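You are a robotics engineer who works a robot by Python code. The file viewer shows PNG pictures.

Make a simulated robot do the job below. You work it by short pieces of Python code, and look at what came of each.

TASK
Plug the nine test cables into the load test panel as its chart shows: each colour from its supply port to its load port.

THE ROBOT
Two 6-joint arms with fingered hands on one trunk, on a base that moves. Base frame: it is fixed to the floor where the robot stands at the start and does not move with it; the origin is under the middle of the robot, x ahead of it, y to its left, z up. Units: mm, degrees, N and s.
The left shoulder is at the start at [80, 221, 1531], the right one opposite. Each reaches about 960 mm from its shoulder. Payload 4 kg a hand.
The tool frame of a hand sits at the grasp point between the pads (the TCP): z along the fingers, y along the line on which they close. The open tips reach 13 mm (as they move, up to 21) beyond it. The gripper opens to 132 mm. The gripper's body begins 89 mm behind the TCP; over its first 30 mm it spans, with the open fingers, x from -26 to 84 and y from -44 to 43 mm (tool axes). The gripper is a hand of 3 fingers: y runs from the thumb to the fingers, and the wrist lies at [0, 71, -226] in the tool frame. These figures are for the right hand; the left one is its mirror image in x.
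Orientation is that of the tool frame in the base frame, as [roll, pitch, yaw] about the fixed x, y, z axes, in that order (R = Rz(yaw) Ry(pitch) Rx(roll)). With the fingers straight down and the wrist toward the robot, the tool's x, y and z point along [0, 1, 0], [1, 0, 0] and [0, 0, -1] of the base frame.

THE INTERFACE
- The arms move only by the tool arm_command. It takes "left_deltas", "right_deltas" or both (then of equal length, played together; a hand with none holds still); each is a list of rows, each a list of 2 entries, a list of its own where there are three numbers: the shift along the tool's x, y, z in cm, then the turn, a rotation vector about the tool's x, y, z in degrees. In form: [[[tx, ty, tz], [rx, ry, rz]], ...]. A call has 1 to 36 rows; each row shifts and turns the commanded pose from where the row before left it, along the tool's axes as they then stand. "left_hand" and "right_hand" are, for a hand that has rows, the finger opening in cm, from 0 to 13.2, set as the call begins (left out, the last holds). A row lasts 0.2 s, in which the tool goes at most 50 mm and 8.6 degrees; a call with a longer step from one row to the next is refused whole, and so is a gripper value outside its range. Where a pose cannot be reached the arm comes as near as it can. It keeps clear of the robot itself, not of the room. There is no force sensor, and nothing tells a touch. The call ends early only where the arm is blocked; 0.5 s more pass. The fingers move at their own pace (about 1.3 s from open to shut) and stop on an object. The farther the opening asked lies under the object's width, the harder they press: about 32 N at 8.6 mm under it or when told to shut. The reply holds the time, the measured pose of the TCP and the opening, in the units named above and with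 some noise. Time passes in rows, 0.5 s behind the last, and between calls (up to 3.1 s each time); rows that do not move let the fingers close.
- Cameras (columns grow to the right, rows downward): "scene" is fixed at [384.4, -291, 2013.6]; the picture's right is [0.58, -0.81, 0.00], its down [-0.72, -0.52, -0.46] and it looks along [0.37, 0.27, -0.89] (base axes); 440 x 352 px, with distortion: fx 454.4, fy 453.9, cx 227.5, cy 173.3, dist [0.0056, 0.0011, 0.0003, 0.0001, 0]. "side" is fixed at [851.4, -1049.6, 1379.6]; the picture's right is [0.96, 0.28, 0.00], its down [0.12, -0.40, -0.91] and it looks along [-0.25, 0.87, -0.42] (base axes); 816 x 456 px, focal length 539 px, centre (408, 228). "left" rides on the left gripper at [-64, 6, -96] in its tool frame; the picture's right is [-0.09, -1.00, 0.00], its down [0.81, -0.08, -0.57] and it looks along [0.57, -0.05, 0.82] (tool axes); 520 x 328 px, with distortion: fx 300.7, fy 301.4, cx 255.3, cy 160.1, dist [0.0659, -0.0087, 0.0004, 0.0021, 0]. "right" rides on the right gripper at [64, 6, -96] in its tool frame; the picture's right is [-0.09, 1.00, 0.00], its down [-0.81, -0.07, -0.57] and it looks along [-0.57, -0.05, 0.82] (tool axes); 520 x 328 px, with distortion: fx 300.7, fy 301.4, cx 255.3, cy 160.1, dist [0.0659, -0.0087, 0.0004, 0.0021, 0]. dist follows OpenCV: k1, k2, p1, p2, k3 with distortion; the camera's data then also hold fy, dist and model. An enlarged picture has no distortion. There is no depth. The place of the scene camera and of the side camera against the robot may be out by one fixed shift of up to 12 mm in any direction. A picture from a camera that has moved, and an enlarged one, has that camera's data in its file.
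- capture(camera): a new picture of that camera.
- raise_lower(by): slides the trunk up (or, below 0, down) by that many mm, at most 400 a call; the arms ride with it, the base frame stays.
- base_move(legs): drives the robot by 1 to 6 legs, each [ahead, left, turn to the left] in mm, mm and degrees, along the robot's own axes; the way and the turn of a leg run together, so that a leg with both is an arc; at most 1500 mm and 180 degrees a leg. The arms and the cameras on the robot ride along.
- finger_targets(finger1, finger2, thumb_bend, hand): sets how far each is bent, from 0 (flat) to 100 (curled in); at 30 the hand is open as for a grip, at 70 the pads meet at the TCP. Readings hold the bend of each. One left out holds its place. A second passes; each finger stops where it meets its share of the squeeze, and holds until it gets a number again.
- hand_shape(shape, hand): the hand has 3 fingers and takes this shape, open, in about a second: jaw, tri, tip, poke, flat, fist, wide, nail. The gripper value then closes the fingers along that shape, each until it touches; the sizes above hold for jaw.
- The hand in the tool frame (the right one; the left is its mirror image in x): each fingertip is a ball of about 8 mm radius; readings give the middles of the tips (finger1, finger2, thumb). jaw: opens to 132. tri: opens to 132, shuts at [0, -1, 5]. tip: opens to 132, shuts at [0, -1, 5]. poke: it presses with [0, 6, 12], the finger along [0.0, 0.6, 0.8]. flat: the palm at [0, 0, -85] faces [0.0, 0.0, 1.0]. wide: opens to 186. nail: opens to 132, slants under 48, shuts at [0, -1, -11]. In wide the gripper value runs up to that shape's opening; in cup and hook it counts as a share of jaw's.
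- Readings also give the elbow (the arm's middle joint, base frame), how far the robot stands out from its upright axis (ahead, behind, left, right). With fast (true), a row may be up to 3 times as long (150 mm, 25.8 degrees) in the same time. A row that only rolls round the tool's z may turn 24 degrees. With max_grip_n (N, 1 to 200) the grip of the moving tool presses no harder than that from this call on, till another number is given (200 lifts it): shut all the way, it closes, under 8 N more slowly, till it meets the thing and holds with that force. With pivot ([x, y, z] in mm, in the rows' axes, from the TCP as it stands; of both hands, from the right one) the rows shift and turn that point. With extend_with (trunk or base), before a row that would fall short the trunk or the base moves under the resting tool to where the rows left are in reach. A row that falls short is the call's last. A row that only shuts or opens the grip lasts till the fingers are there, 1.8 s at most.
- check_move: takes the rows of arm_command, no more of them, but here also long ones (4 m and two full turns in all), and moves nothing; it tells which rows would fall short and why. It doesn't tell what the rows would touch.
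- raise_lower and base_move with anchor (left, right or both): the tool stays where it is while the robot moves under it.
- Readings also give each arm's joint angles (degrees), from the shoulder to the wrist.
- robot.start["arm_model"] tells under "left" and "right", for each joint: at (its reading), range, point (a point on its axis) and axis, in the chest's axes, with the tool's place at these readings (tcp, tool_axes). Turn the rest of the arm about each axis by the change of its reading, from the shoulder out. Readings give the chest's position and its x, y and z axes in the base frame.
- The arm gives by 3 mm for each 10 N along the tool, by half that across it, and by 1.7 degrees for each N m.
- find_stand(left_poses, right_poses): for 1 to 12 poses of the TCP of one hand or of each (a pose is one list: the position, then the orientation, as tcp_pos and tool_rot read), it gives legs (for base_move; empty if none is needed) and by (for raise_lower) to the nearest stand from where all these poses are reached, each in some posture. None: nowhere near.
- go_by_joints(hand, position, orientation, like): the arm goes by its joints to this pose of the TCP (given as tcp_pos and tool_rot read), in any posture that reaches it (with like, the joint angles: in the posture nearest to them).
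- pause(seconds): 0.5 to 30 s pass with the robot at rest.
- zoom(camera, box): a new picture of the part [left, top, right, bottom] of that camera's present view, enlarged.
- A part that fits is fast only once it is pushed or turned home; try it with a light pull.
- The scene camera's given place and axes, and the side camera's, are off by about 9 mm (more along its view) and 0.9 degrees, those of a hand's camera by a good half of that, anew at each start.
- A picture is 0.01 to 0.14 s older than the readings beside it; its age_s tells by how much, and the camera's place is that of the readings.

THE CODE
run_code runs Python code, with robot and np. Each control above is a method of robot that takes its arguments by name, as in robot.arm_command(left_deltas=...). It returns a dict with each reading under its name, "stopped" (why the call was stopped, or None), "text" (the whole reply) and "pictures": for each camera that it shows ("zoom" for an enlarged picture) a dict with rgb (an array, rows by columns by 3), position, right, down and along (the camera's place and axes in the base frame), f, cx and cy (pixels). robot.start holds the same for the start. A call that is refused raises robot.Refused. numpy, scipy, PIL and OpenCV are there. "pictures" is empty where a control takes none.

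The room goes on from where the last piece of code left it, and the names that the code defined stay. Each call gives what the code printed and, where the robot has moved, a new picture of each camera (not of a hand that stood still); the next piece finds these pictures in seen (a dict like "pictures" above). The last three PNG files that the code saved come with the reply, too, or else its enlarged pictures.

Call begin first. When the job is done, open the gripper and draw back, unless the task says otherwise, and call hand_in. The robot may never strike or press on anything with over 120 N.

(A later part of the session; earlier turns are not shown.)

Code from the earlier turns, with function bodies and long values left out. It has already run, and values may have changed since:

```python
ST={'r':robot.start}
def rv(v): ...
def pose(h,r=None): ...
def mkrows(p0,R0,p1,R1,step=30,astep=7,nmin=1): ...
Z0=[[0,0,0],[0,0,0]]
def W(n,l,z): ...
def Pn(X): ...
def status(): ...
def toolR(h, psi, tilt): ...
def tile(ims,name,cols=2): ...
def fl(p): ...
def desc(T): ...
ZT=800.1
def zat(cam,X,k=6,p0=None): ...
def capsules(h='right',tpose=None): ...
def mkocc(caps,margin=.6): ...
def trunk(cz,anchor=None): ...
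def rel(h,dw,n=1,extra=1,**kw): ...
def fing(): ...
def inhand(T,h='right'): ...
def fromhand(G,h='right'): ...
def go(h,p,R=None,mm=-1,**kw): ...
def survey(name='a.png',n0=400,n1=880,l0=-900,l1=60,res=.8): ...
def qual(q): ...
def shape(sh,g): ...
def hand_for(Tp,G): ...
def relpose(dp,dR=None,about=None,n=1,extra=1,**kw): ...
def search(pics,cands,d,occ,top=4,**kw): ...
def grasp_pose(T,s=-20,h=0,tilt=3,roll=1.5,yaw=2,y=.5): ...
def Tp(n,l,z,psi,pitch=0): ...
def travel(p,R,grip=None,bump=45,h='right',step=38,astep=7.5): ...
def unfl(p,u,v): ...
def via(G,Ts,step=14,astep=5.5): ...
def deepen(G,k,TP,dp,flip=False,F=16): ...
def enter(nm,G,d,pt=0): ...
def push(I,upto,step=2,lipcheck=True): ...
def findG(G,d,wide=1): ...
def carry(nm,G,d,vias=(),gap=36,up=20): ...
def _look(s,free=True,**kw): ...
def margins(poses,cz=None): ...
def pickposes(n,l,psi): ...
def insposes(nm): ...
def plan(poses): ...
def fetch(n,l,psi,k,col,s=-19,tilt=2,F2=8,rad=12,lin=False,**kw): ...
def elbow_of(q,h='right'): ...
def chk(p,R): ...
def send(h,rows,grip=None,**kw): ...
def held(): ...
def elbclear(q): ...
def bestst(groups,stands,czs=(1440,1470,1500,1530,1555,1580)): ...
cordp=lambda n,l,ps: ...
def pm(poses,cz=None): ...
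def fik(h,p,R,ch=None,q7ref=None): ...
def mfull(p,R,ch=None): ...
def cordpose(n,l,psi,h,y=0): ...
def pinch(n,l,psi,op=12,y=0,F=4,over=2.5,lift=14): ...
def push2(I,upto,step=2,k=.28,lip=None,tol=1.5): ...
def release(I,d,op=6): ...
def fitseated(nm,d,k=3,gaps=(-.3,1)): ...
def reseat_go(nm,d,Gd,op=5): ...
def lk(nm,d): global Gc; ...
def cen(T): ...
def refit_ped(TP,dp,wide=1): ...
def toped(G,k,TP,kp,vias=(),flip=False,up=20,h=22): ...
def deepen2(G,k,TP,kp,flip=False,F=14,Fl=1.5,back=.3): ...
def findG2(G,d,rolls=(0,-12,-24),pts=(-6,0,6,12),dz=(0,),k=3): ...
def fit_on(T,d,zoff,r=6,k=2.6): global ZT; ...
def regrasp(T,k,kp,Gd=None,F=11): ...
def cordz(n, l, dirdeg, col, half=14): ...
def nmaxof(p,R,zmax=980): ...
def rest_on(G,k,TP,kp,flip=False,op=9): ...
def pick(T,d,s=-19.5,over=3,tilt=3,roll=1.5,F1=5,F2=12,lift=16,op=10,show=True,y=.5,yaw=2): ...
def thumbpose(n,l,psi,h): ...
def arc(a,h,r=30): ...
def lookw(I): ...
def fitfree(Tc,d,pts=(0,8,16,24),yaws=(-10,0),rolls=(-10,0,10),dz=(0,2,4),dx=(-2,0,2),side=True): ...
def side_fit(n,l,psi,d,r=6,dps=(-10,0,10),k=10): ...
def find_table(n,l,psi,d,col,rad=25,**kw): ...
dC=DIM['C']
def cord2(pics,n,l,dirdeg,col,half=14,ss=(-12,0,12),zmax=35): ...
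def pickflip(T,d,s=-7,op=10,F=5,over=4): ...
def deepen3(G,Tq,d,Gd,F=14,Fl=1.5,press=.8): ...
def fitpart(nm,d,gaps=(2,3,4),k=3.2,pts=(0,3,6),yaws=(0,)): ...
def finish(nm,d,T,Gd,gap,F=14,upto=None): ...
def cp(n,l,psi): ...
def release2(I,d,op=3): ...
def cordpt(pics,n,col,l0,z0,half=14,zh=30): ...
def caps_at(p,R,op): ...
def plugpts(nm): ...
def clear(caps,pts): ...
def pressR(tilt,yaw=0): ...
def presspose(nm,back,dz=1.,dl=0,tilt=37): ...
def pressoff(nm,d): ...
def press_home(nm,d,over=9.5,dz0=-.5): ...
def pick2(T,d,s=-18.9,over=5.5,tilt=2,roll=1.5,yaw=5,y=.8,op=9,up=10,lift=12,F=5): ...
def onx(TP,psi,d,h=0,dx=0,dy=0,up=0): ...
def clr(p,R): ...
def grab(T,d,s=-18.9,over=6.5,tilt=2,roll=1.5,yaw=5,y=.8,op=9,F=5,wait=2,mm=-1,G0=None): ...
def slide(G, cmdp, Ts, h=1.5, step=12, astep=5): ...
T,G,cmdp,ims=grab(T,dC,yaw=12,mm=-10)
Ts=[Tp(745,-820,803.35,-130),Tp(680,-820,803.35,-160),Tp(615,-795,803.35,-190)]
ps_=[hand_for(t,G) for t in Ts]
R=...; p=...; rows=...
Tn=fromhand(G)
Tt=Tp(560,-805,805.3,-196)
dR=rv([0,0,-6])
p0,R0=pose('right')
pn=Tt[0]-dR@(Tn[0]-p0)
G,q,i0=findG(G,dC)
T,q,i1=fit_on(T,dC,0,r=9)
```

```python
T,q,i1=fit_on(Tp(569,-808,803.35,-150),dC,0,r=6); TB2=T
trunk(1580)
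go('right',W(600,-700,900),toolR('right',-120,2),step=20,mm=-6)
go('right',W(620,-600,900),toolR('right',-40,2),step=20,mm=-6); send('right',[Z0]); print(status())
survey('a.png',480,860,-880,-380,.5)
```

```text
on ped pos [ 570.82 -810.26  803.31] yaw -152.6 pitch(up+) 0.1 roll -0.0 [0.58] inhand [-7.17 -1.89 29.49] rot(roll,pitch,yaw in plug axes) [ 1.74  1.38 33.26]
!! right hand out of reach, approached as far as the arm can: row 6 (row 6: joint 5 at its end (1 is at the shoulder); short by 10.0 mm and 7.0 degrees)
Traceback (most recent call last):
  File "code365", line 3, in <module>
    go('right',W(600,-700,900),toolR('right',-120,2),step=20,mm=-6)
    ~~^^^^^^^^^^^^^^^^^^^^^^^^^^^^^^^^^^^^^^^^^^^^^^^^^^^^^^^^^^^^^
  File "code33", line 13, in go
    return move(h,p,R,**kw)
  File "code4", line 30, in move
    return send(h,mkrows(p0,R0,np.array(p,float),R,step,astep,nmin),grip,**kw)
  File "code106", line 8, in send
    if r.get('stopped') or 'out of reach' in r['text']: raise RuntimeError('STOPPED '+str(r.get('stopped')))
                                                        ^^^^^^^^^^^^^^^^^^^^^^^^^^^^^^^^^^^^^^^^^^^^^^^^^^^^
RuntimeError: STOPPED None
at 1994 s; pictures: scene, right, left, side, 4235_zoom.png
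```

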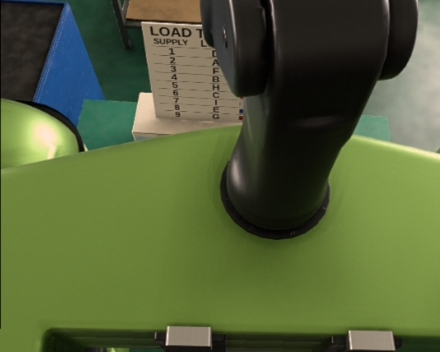

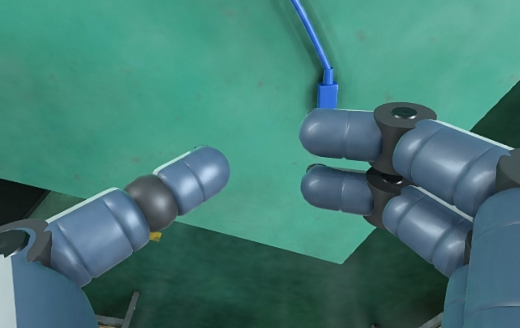

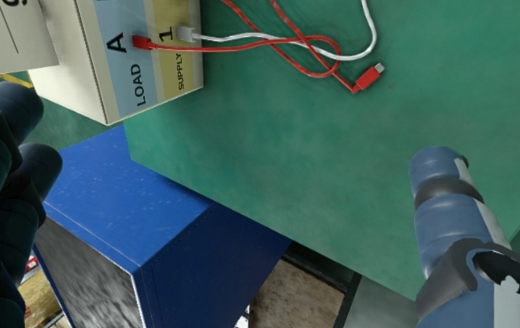

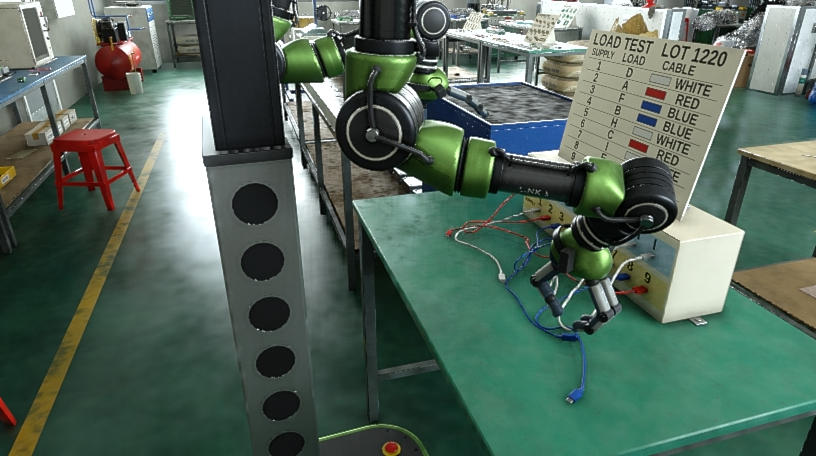

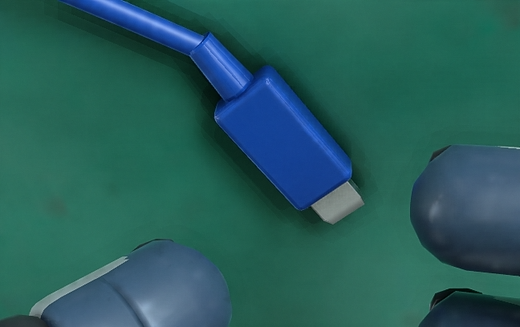

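```python
print(status())
try:
    travel(W(625,-660,865),toolR('right',-25,2),bump=15)
except Exception as e: print(e)
print(status())
survey('a.png',480,860,-880,-380,.5)
```

```text
left [ 588.16 -257.29 1072.7 ] [147.5, -0.1, 119.9] w 131.8 q [-4.9, -29.2, 0.0, 136.9, -0.2, -115.3, -0.2]
right [ 588.42 -755.68  898.5 ] [-179.9, 1.6, 59.0] w 23.4 q [28.1, -11.7, 0.0, 94.6, 24.6, -115.1, 42.4]
base [477.8, -257.2, 34.8] chest [480.1, -255.3, 1580.6] t 1994.2
None
left [ 588.35 -257.17 1072.7 ] [147.5, -0.1, 119.9] w 131.8 q [-4.9, -29.2, 0.0, 136.9, -0.2, -115.3, -0.2]
right [ 625.02 -658.9   864.9 ] [179.9, 1.8, -173.0] w 23.4 q [-15.8, -8.9, 0.0, 85.9, -29.8, -104.1, -46.0]
base [477.8, -257.2, 34.8] chest [481.3, -254.8, 1579.6] t 2001.8
None
at 2002 s; pictures: scene, right, side, a.png
```

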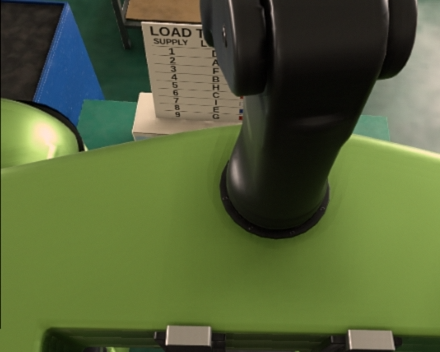

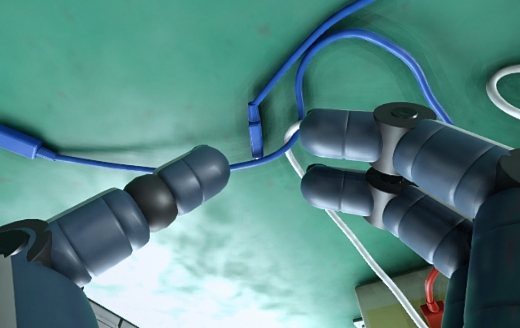

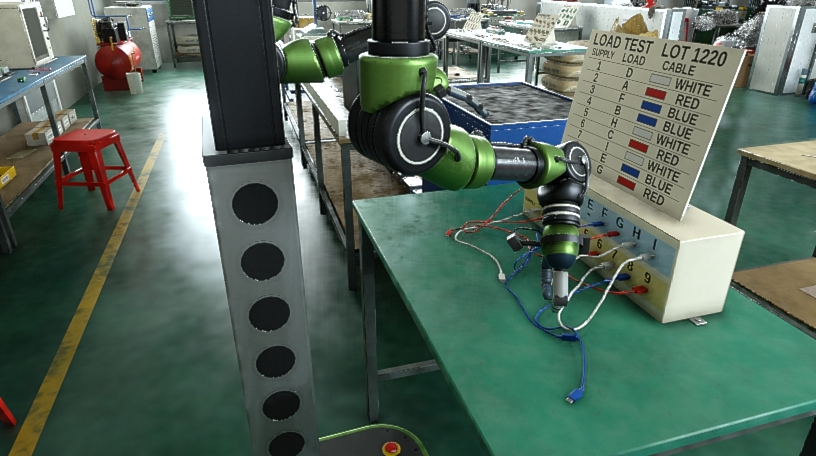

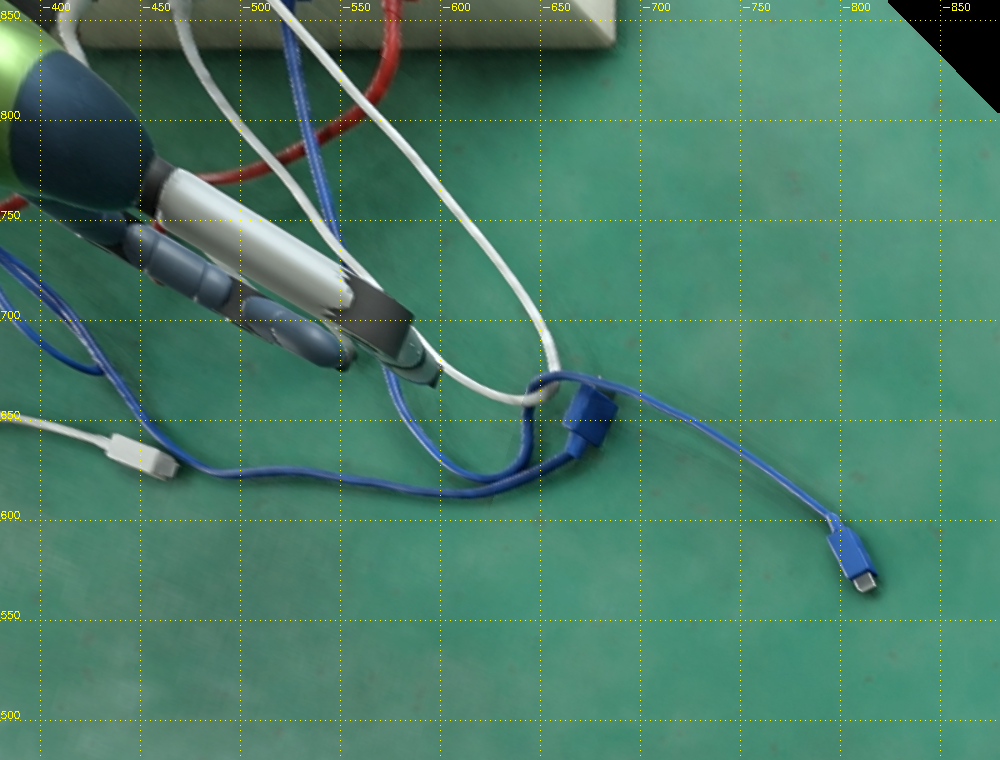

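```python
dE=dict(dC,W=6.5,H=12.5,w=2.5,h=8.3,dy=.5,dz=.6)
T,q,i0=fit_on(Tp(659,-681,806.3,-24),dE,0,r=7.5)
go('right',*grasp_pose(T,-20,22,2,1.5,3,0),grip=16,step=12); send('right',[Z0])
T,q,i1=fit_on(T,dE,0,r=3)
tile([i0,i1,zat('side',T[0]+T[1]@[-12,0,0],8)['rgb'][64:392,148:668]],'a.png')
```

```text
on ped pos [ 660.86 -683.57  806.39] yaw -25.3 pitch(up+) -0.0 roll 0.6 [0.72] inhand [-41.08  -7.17  59.82] rot(roll,pitch,yaw in plug axes) [ 0.47  1.81 -0.08]
on ped pos [ 657.55 -683.4   806.38] yaw -25.3 pitch(up+) -0.1 roll 0.1 [0.65] inhand [-15.77   1.23  13.71] rot(roll,pitch,yaw in plug axes) [ 1.4   2.35 -3.12]
at 2004 s; pictures: scene, right, side, a.png
```

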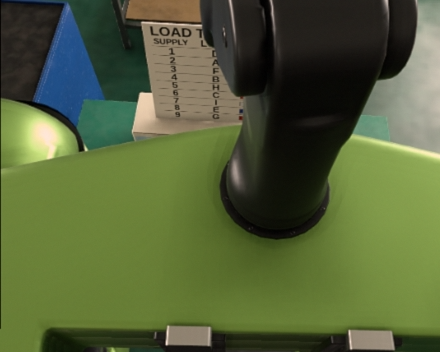

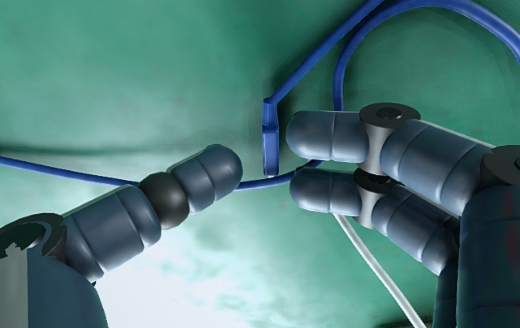

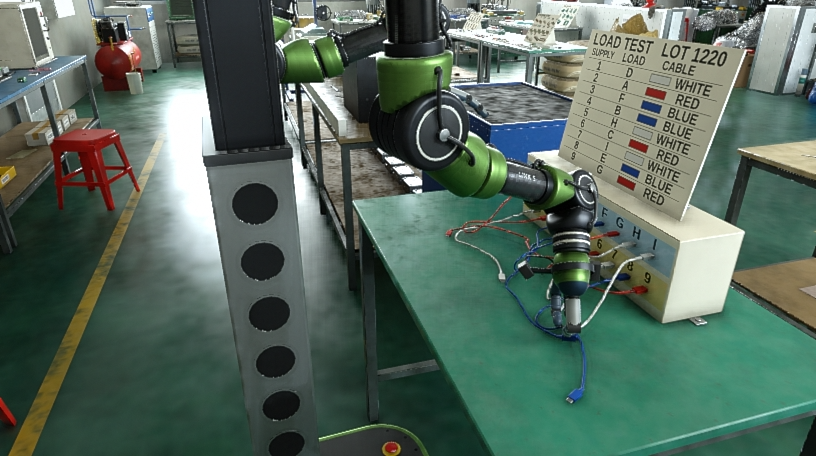

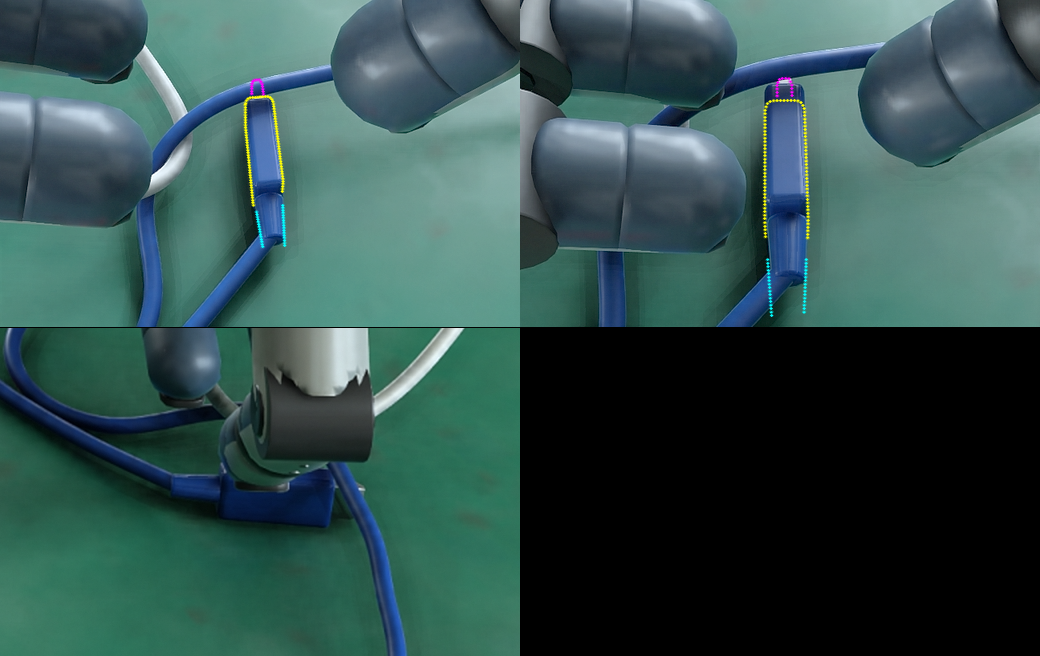

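```python
T=(T[0]+T[1]@[3.5,0,0],T[1])
go('right',*grasp_pose(T,-22,3,2,1,3,.5),step=5); send('right',[Z0])
i0=fl(zat('right',T[0]+T[1]@[-12,0,0],2.4))
send('right',[Z0],grip=0,max_grip_n=4); send('right',[Z0]*2); print(fing())
G=inhand(T); G,q,i1=findG(G,dE)
relpose(T[1]@[-16,-4,0]+[0,0,1],n=3); G,q,i2=findG(G,dE)
tile([i0,i1,i2,zat('side',T[0]+T[1]@[-20,0,0],6)['rgb'][64:392,148:668]],'a.png')
```

```text
w 3.0 tips [[12.2, 8.6, -10.3], [-12.6, 6.5, -11.3], [0.0, -12.2, -11.8]]
inhand [-21.49  -3.38  -2.76] rot(roll,pitch,yaw in plug axes) [ 4.37  6.77 -4.16] [0.38] w 3.0 tips [[12.2, 8.6, -10.3], [-12.6, 6.5, -11.3], [0.0, -12.2, -11.8]]
inhand [-21.68  -5.34  -3.13] rot(roll,pitch,yaw in plug axes) [-4.21  1.87 -9.65] [0.51] w 2.8 tips [[12.2, 8.6, -10.3], [-12.2, 6.7, -10.8], [0.3, -10.8, -11.8]]
at 2009 s; pictures: scene, right, side, a.png
```

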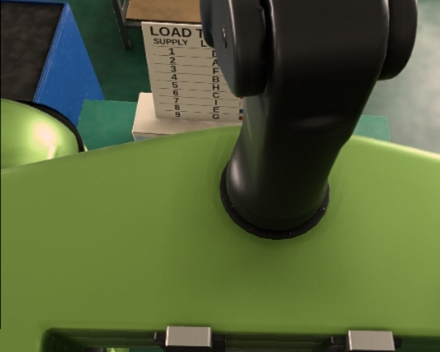

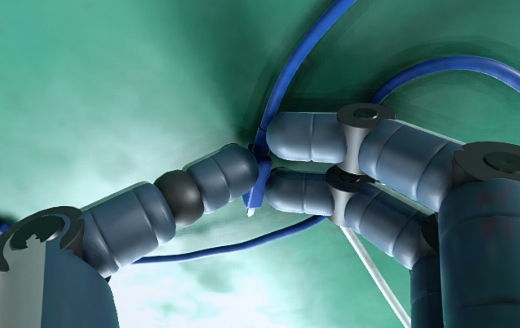

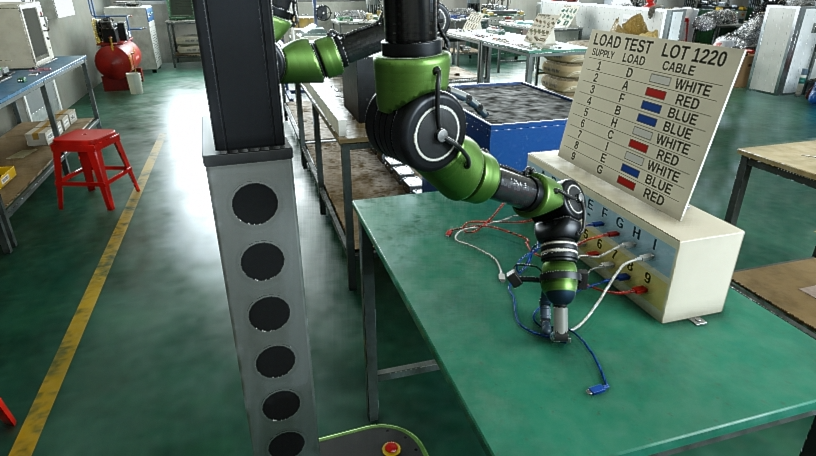

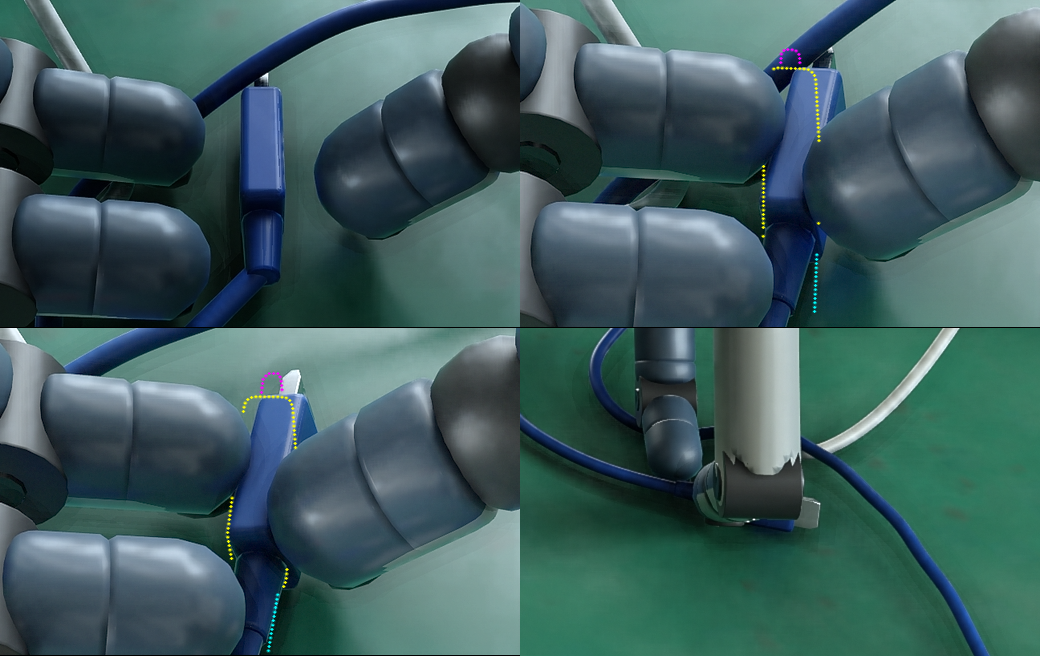

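```python
p0,R0=pose('right'); print(Pn(p0))
way=[(W(605,-665,p0[2]+2),toolR('right',-45,2)),(W(570,-660,p0[2]+3),toolR('right',-70,2)@rv([-4,0,0])),(W(548,-652,p0[2]+3),toolR('right',-85,2)@rv([-6,0,0]))]
print(pm(way),pm([(p,toolR('right',-85,2)@rv([r,0,0])) for p in [way[-1][0]] for r in (-10,0,10)]))
```

```text
[ 624.99 -671.53  801.5 ]
[14, 13, 15] [19, 9, 2]
at 2009 s; pictures: none, as the robot has not moved
```

```python
for p,R in way: go('right',p,R,step=12,astep=5)
send('right',[Z0]); print(fing())
i0=fl(zat('right',pose('right')[0],2))
rel('right',[0,0,-3],n=1); send('right',[Z0]*3,grip=34,max_grip_n=200)
i1=fl(zat('right',pose('right')[0],2)); i2=zat('side',pose('right')[0],7)['rgb'][64:392,148:668]
tile([i0,i1,i2],'a.png')
```

```text
w 0.8 tips [[11.8, 6.0, -11.9], [-12.3, 6.4, -10.7], [-0.1, -10.0, -13.1]]
at 2017 s; pictures: scene, right, side, a.png
```

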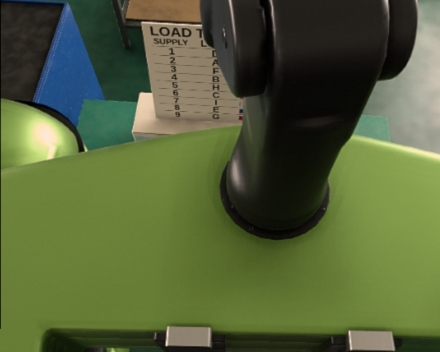

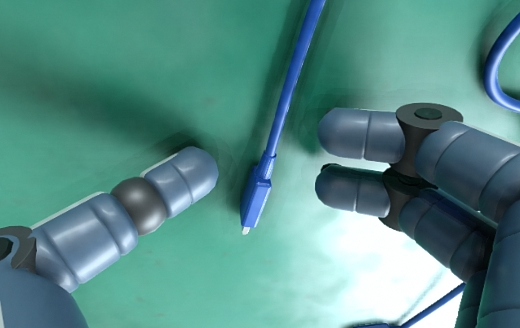

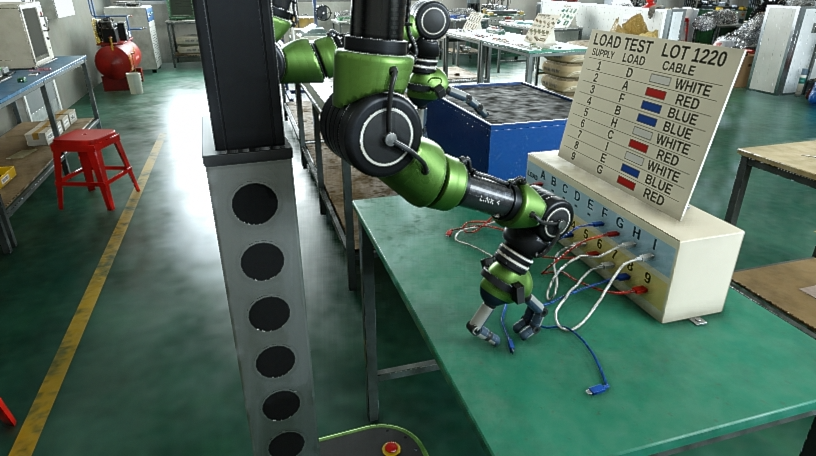

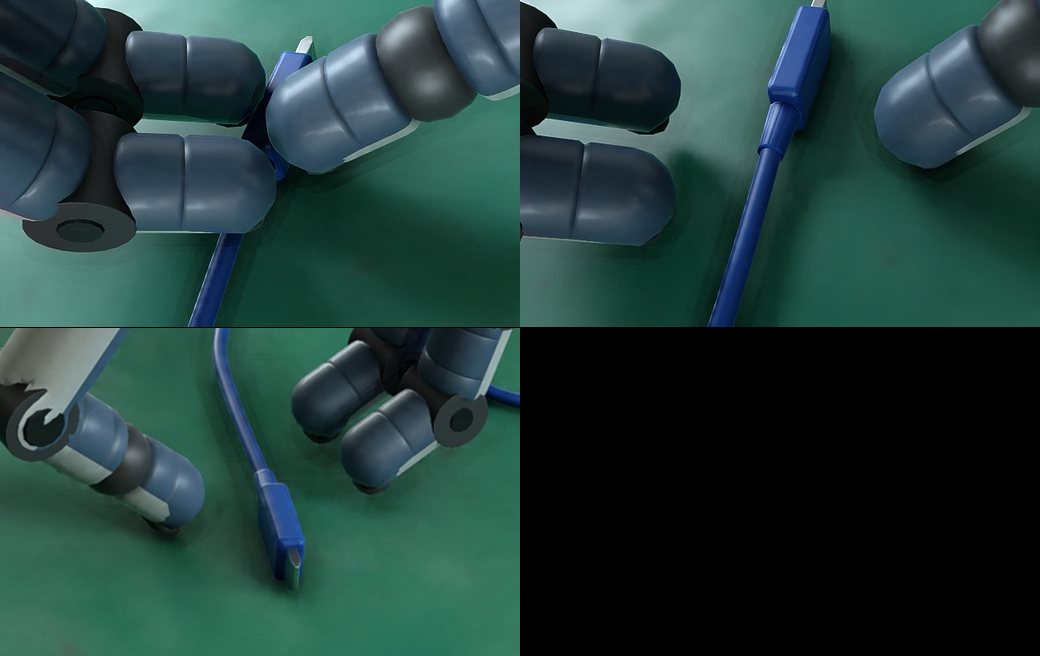

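```python
p0,R0=pose('right'); yh=R0[:,1]*[1,1,0]; xh=R0[:,0]*[1,1,0]
relpose(-xh*3,n=1,extra=0); relpose(-yh*14,n=2,extra=0); relpose(-yh*12,n=4)
i0=fl(zat('right',p0+R0@[-14,-8,0],2)); i1=zat('side',p0,7)['rgb'][64:392,148:668]
relpose(yh*14+[0,0,4],n=2,extra=0); rel('right',[0,0,26],n=2)
i2=fl(zat('right',p0+R0@[-14,-8,0],2)); i3=zat('side',p0+R0@[-14,-8,0],7)['rgb'][64:392,148:668]
tile([i0,i1,i2,i3],'a.png')
```

```text
at 2022 s; pictures: scene, right, side, a.png
```

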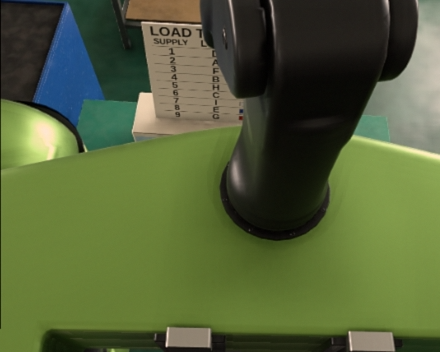

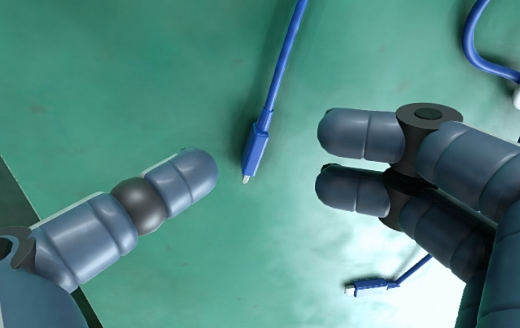

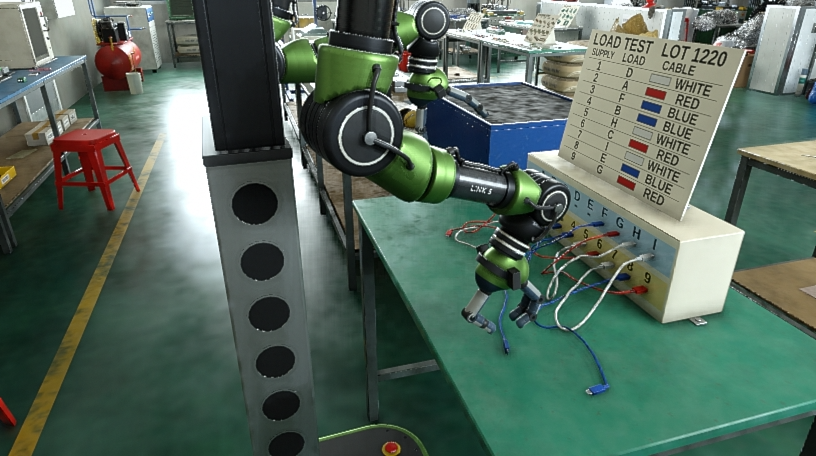

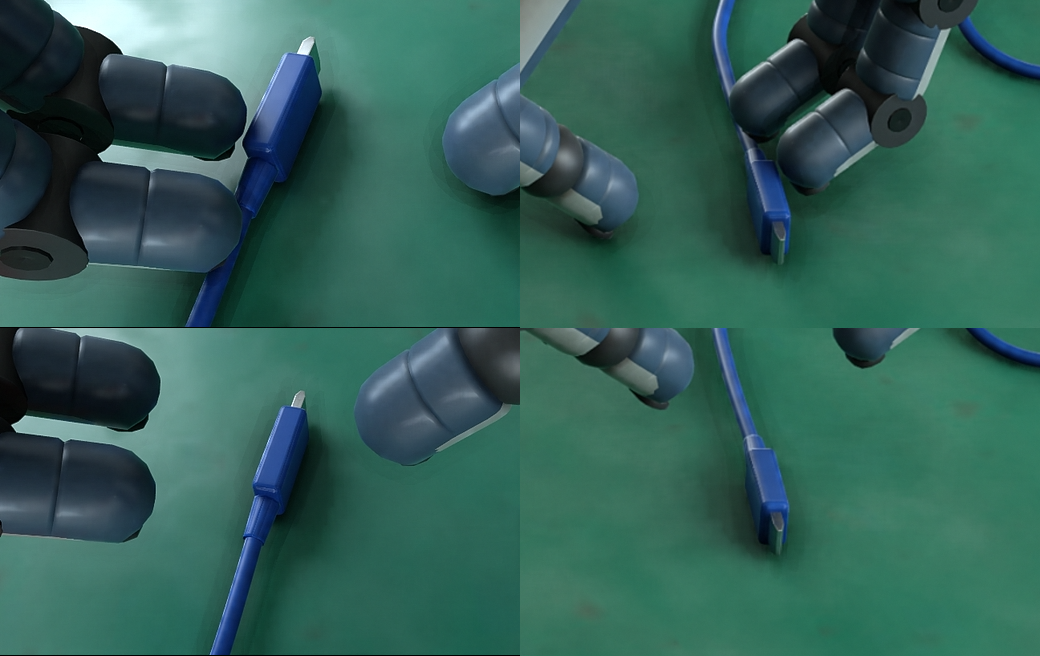

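```python
p0,R0=pose('right')
Tg=Tp(533,-680,806.3,-100)
T,q,i0=fit_on(Tg,dE,0,r=9)
Ts_,_,q2=search([zat('side',T[0],10)],[(T[0]+T[1]@[a,b,0],T[1]) for a in(-3,0,3) for b in(-2,0,2)],dE,mkocc(capsules()),top=4,flat=1); print(desc(Ts_),qual(q2))
print(fing()); tile([i0],'a.png')
```

```text
on ped pos [ 530.75 -682.95  806.39] yaw -107.1 pitch(up+) -0.2 roll -0.9 [0.97] inhand [-26.   -11.1   23.62] rot(roll,pitch,yaw in plug axes) [ -7.12   0.74 -22.49]
pos [ 530.08 -683.16  806.35] yaw -106.9 pitch(up+) 0.0 roll -0.2 [0.9]
w 35.0 tips [[12.3, 25.8, -11.5], [-12.5, 25.6, -10.2], [0.1, -26.3, -11.9]]
at 2022 s; pictures: a.png
```

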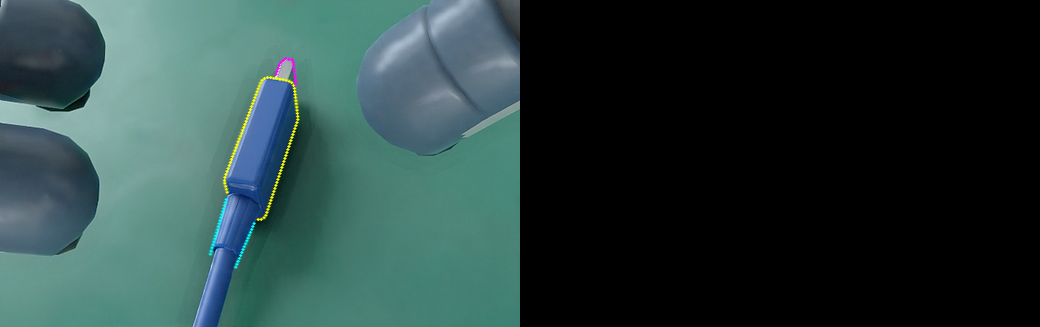

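```python
thb=np.array([.1,-26.3,-11.9]); R=toolR('right',-92,1)@rv([-7,0,0]); C=T[0]+T[1]@[-12,0,0]; C[2]=ZT; yv=T[1][:,1]
tp=lambda y,h:(C+yv*y+[0,0,h]-R@thb,R)
print(pm([tp(-1,30),tp(12,14)]))
go('right',*tp(-1,30),step=10); send('right',[Z0]); go('right',*tp(-1,23),step=5); send('right',[Z0])
sv=lambda:zat('side',C+[0,0,10],11)['rgb'][64:392,148:668]
ims=[sv()]
pts=[(-1,23),(-1,19.8),(4,19.3),(8,17.5),(11,15)]
for a,b in zip(pts[:-1],pts[1:]):
    send('right',mkrows(*tp(*a),*tp(*b),step=3)+[Z0]); ims.append(sv())
rel('right',[0,0,20],n=3); ims.append(sv())
tile(ims,'a.png')
```

```text
[12, 15]
at 2030 s; pictures: scene, right, side, a.png
```

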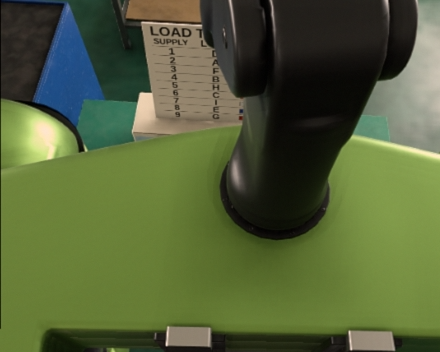

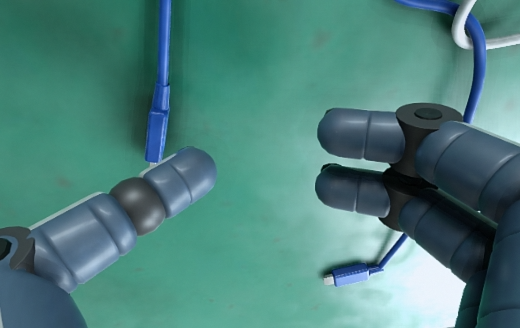

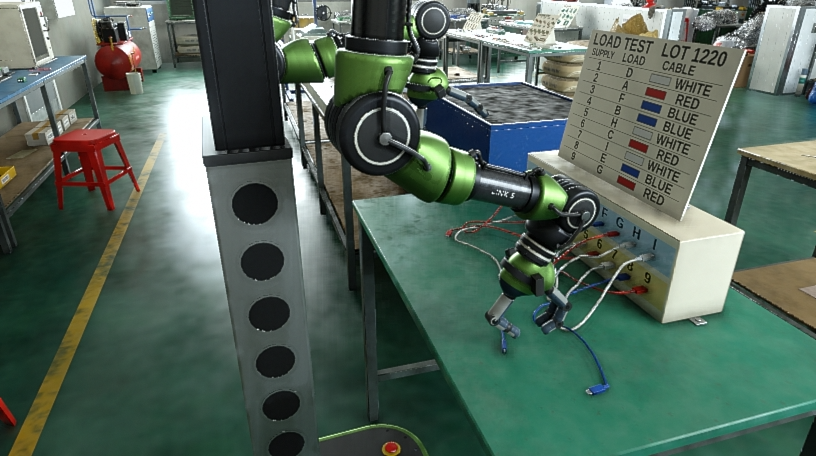

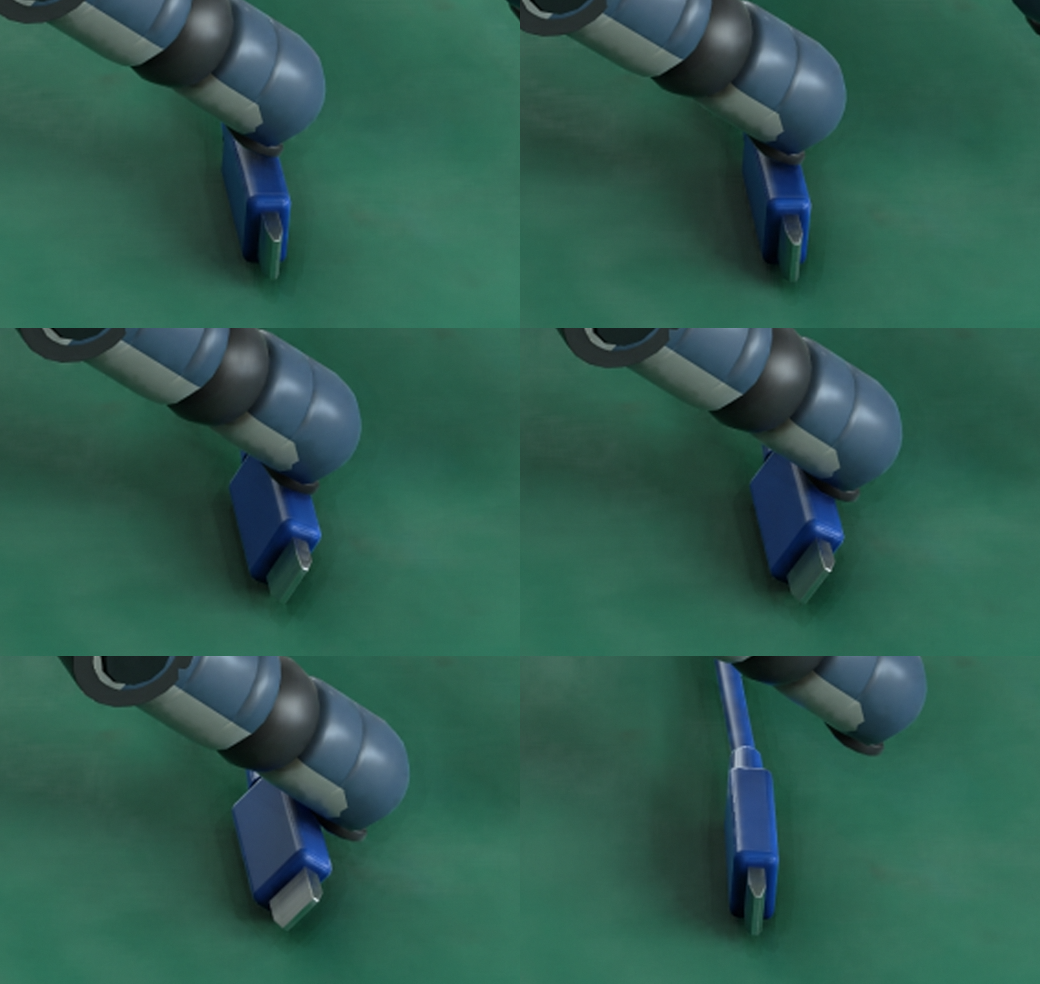

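```python
rel('right',[0,0,35],n=2)
shape('jaw',90); send('right',[Z0]*2); print(fing())
thj=np.array(ST['r']['right_fingertips'][2])
Ts_,_,q2=search([zat('side',T[0],10)],[(T[0]+T[1]@[a,b,0],T[1]@rv([0,0,k])) for a in(-3,0,3) for b in(-6,-3,0,3) for k in (-8,0,8)],dE,mkocc(capsules()),top=4,flat=1); print(desc(Ts_),qual(q2))
T=Ts_; C=T[0]+T[1]@[-12,0,0]; C[2]=ZT; yv=T[1][:,1]
R=toolR('right',-92,1)@rv([-8,0,0]); tp=lambda y,h:(C+yv*y+[0,0,h]-R@thj,R)
print(pm([tp(-1,30),tp(12,14)]))
go('right',*tp(0,30),step=10); send('right',[Z0])
tile([zat('side',C+[0,0,15],11)['rgb'][64:392,148:668],zat('side',C+[0,0,35],4)['rgb'][64:392,148:668]],'a.png')
```

```text
w 89.4 tips [[12.9, 53.1, 5.3], [-11.5, 52.0, 5.2], [-0.1, -54.5, 3.7]]
pos [ 525.21 -681.63  806.35] yaw -113.2 pitch(up+) -0.0 roll -0.1 [0.89]
[9, 12]
at 2035 s; pictures: scene, right, side, a.png
```

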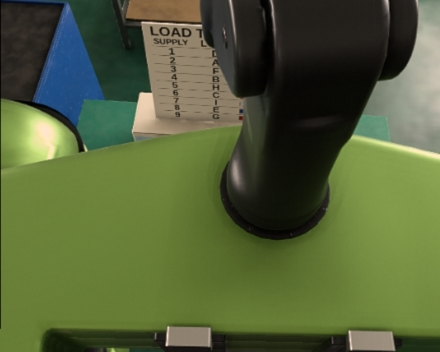

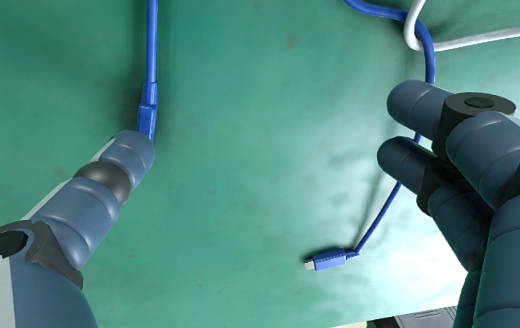

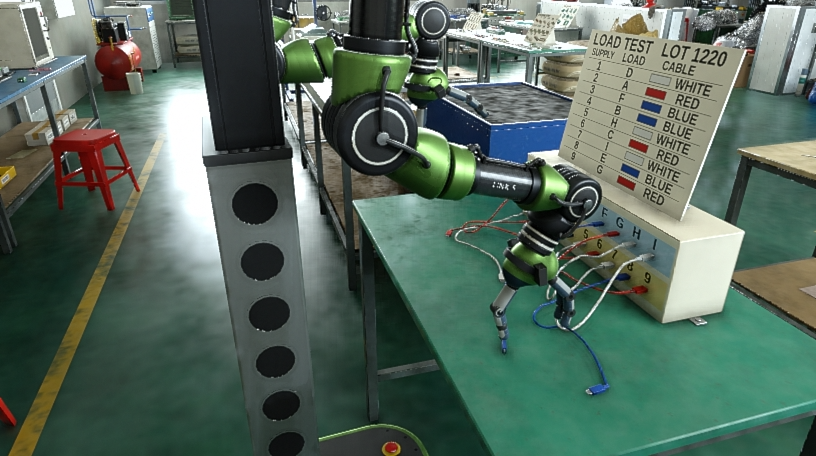

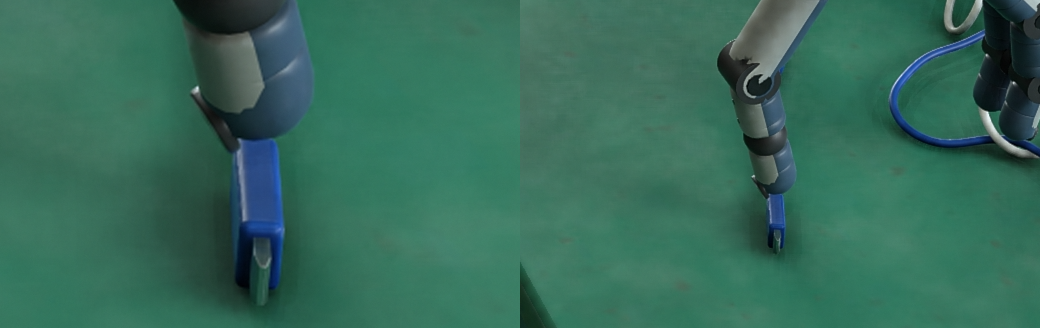

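```python
def rollover(pts):
    sv=lambda:zat('side',C+[0,0,10],11)['rgb'][64:392,148:668]
    go('right',*tp(*pts[0]),step=5); send('right',[Z0]); ims=[]
    for a,b in zip(pts[:-1],pts[1:]):
        send('right',mkrows(*tp(*a),*tp(*b),step=3)+[Z0]); ims.append(sv())
    return ims,sv
ims,sv=rollover([(-1,24),(-1,19.8),(3,19.3),(6.5,17.5),(8.5,15),(9,13.5)])
send('right',[Z0]*8); rel('right',[0,0,18],n=5); ims.append(sv())
tile(ims,'a.png')
```

```text
at 2044 s; pictures: scene, right, side, a.png
```

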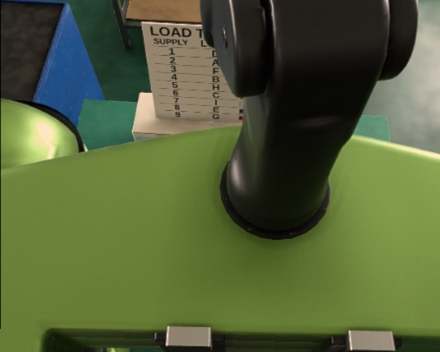

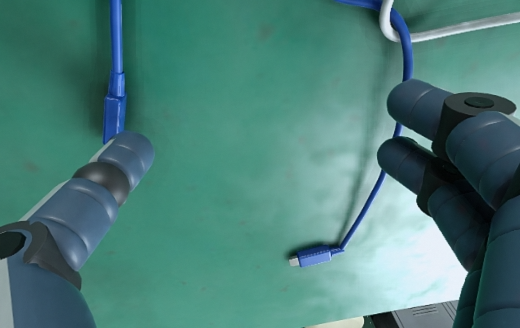

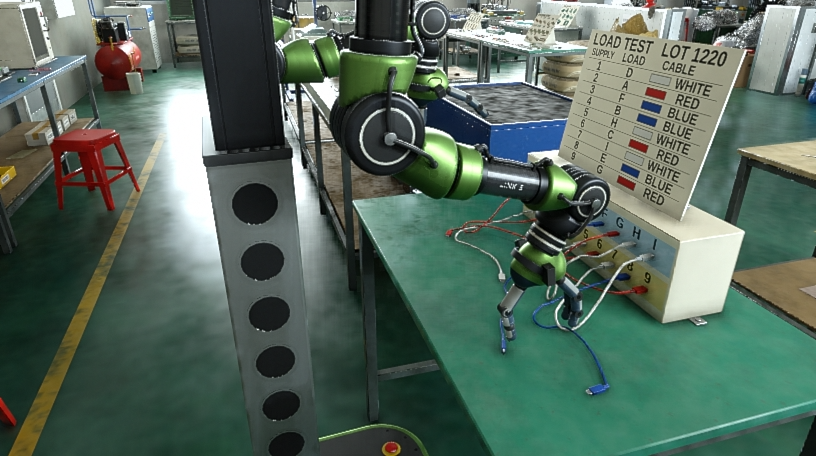

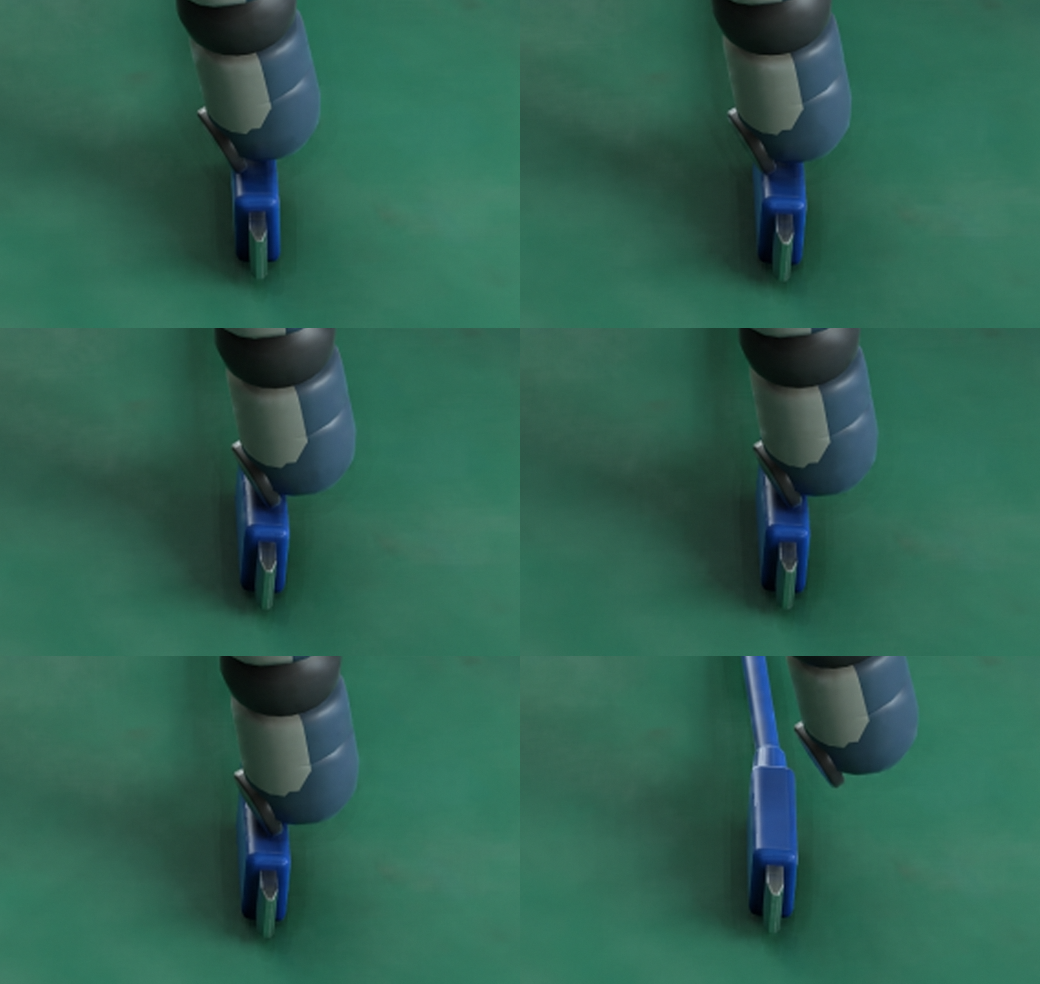

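```python
Ts_,_,q2=search([zat('side',T[0],10)],[(T[0]+T[1]@[a,b,0],T[1]@rv([0,0,k])) for a in(-3,0,3) for b in(-3,0,3) for k in (-8,0,8)],dE,mkocc(capsules()),top=4,flat=1); print(desc(Ts_),qual(q2))
T=Ts_; C=T[0]+T[1]@[-12,0,0]; C[2]=ZT; yv=T[1][:,1]
go('right',*tp(-7,28),step=6)
ims,sv=rollover([(-7,24),(-7,19.6),(-3.5,19.3),(-.5,18.2)])
tile(ims,'a.png'); print(Pn(pose('right')[0]+pose('right')[1]@thj)-Pn(C))
```

```text
pos [ 525.58 -678.14  806.35] yaw -114.6 pitch(up+) -0.0 roll 0.0 [0.55]
[-2.77 -0.36 17.93]
at 2049 s; pictures: scene, right, side, a.png
```

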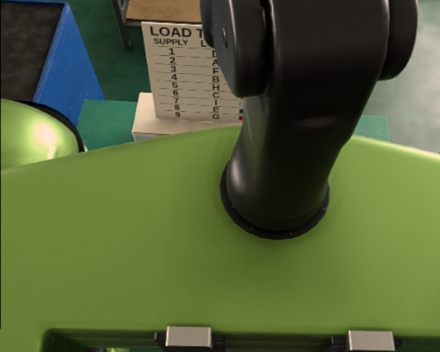

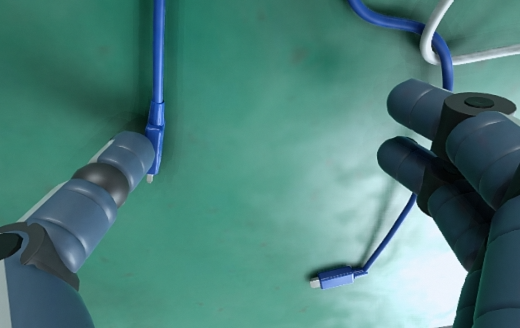

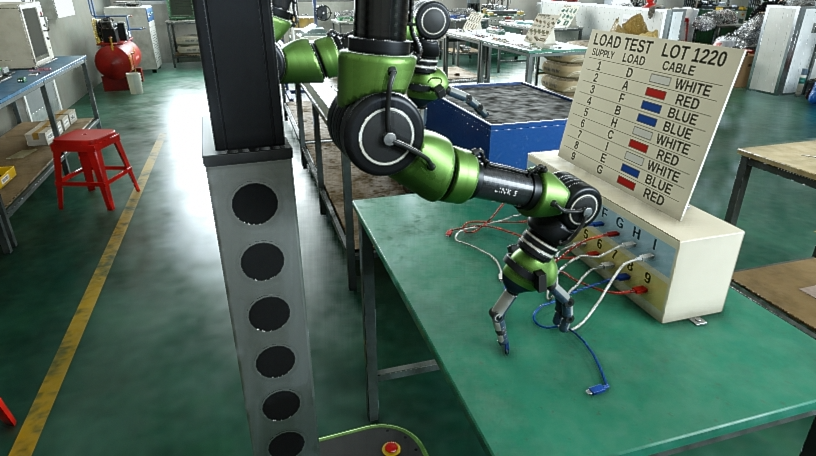

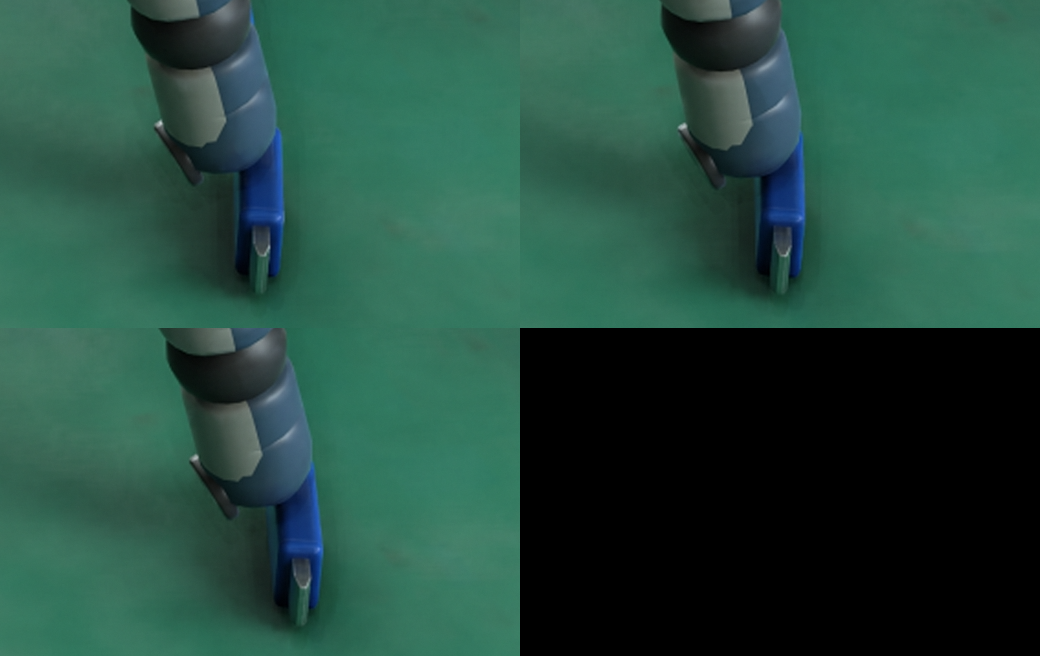

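```python
ims=[]
for dy,dz in ((.8,-1.5),(-4,-.5),(-3.5,-1.5),(-2.5,-2.2)):
    relpose(yv*dy+[0,0,dz],n=2); ims.append(sv())
tile(ims,'a.png'); print(Pn(pose('right')[0]+pose('right')[1]@thj)-Pn(C))
```

```text
[-9.31  3.79 12.65]
at 2053 s; pictures: scene, right, side, a.png
```

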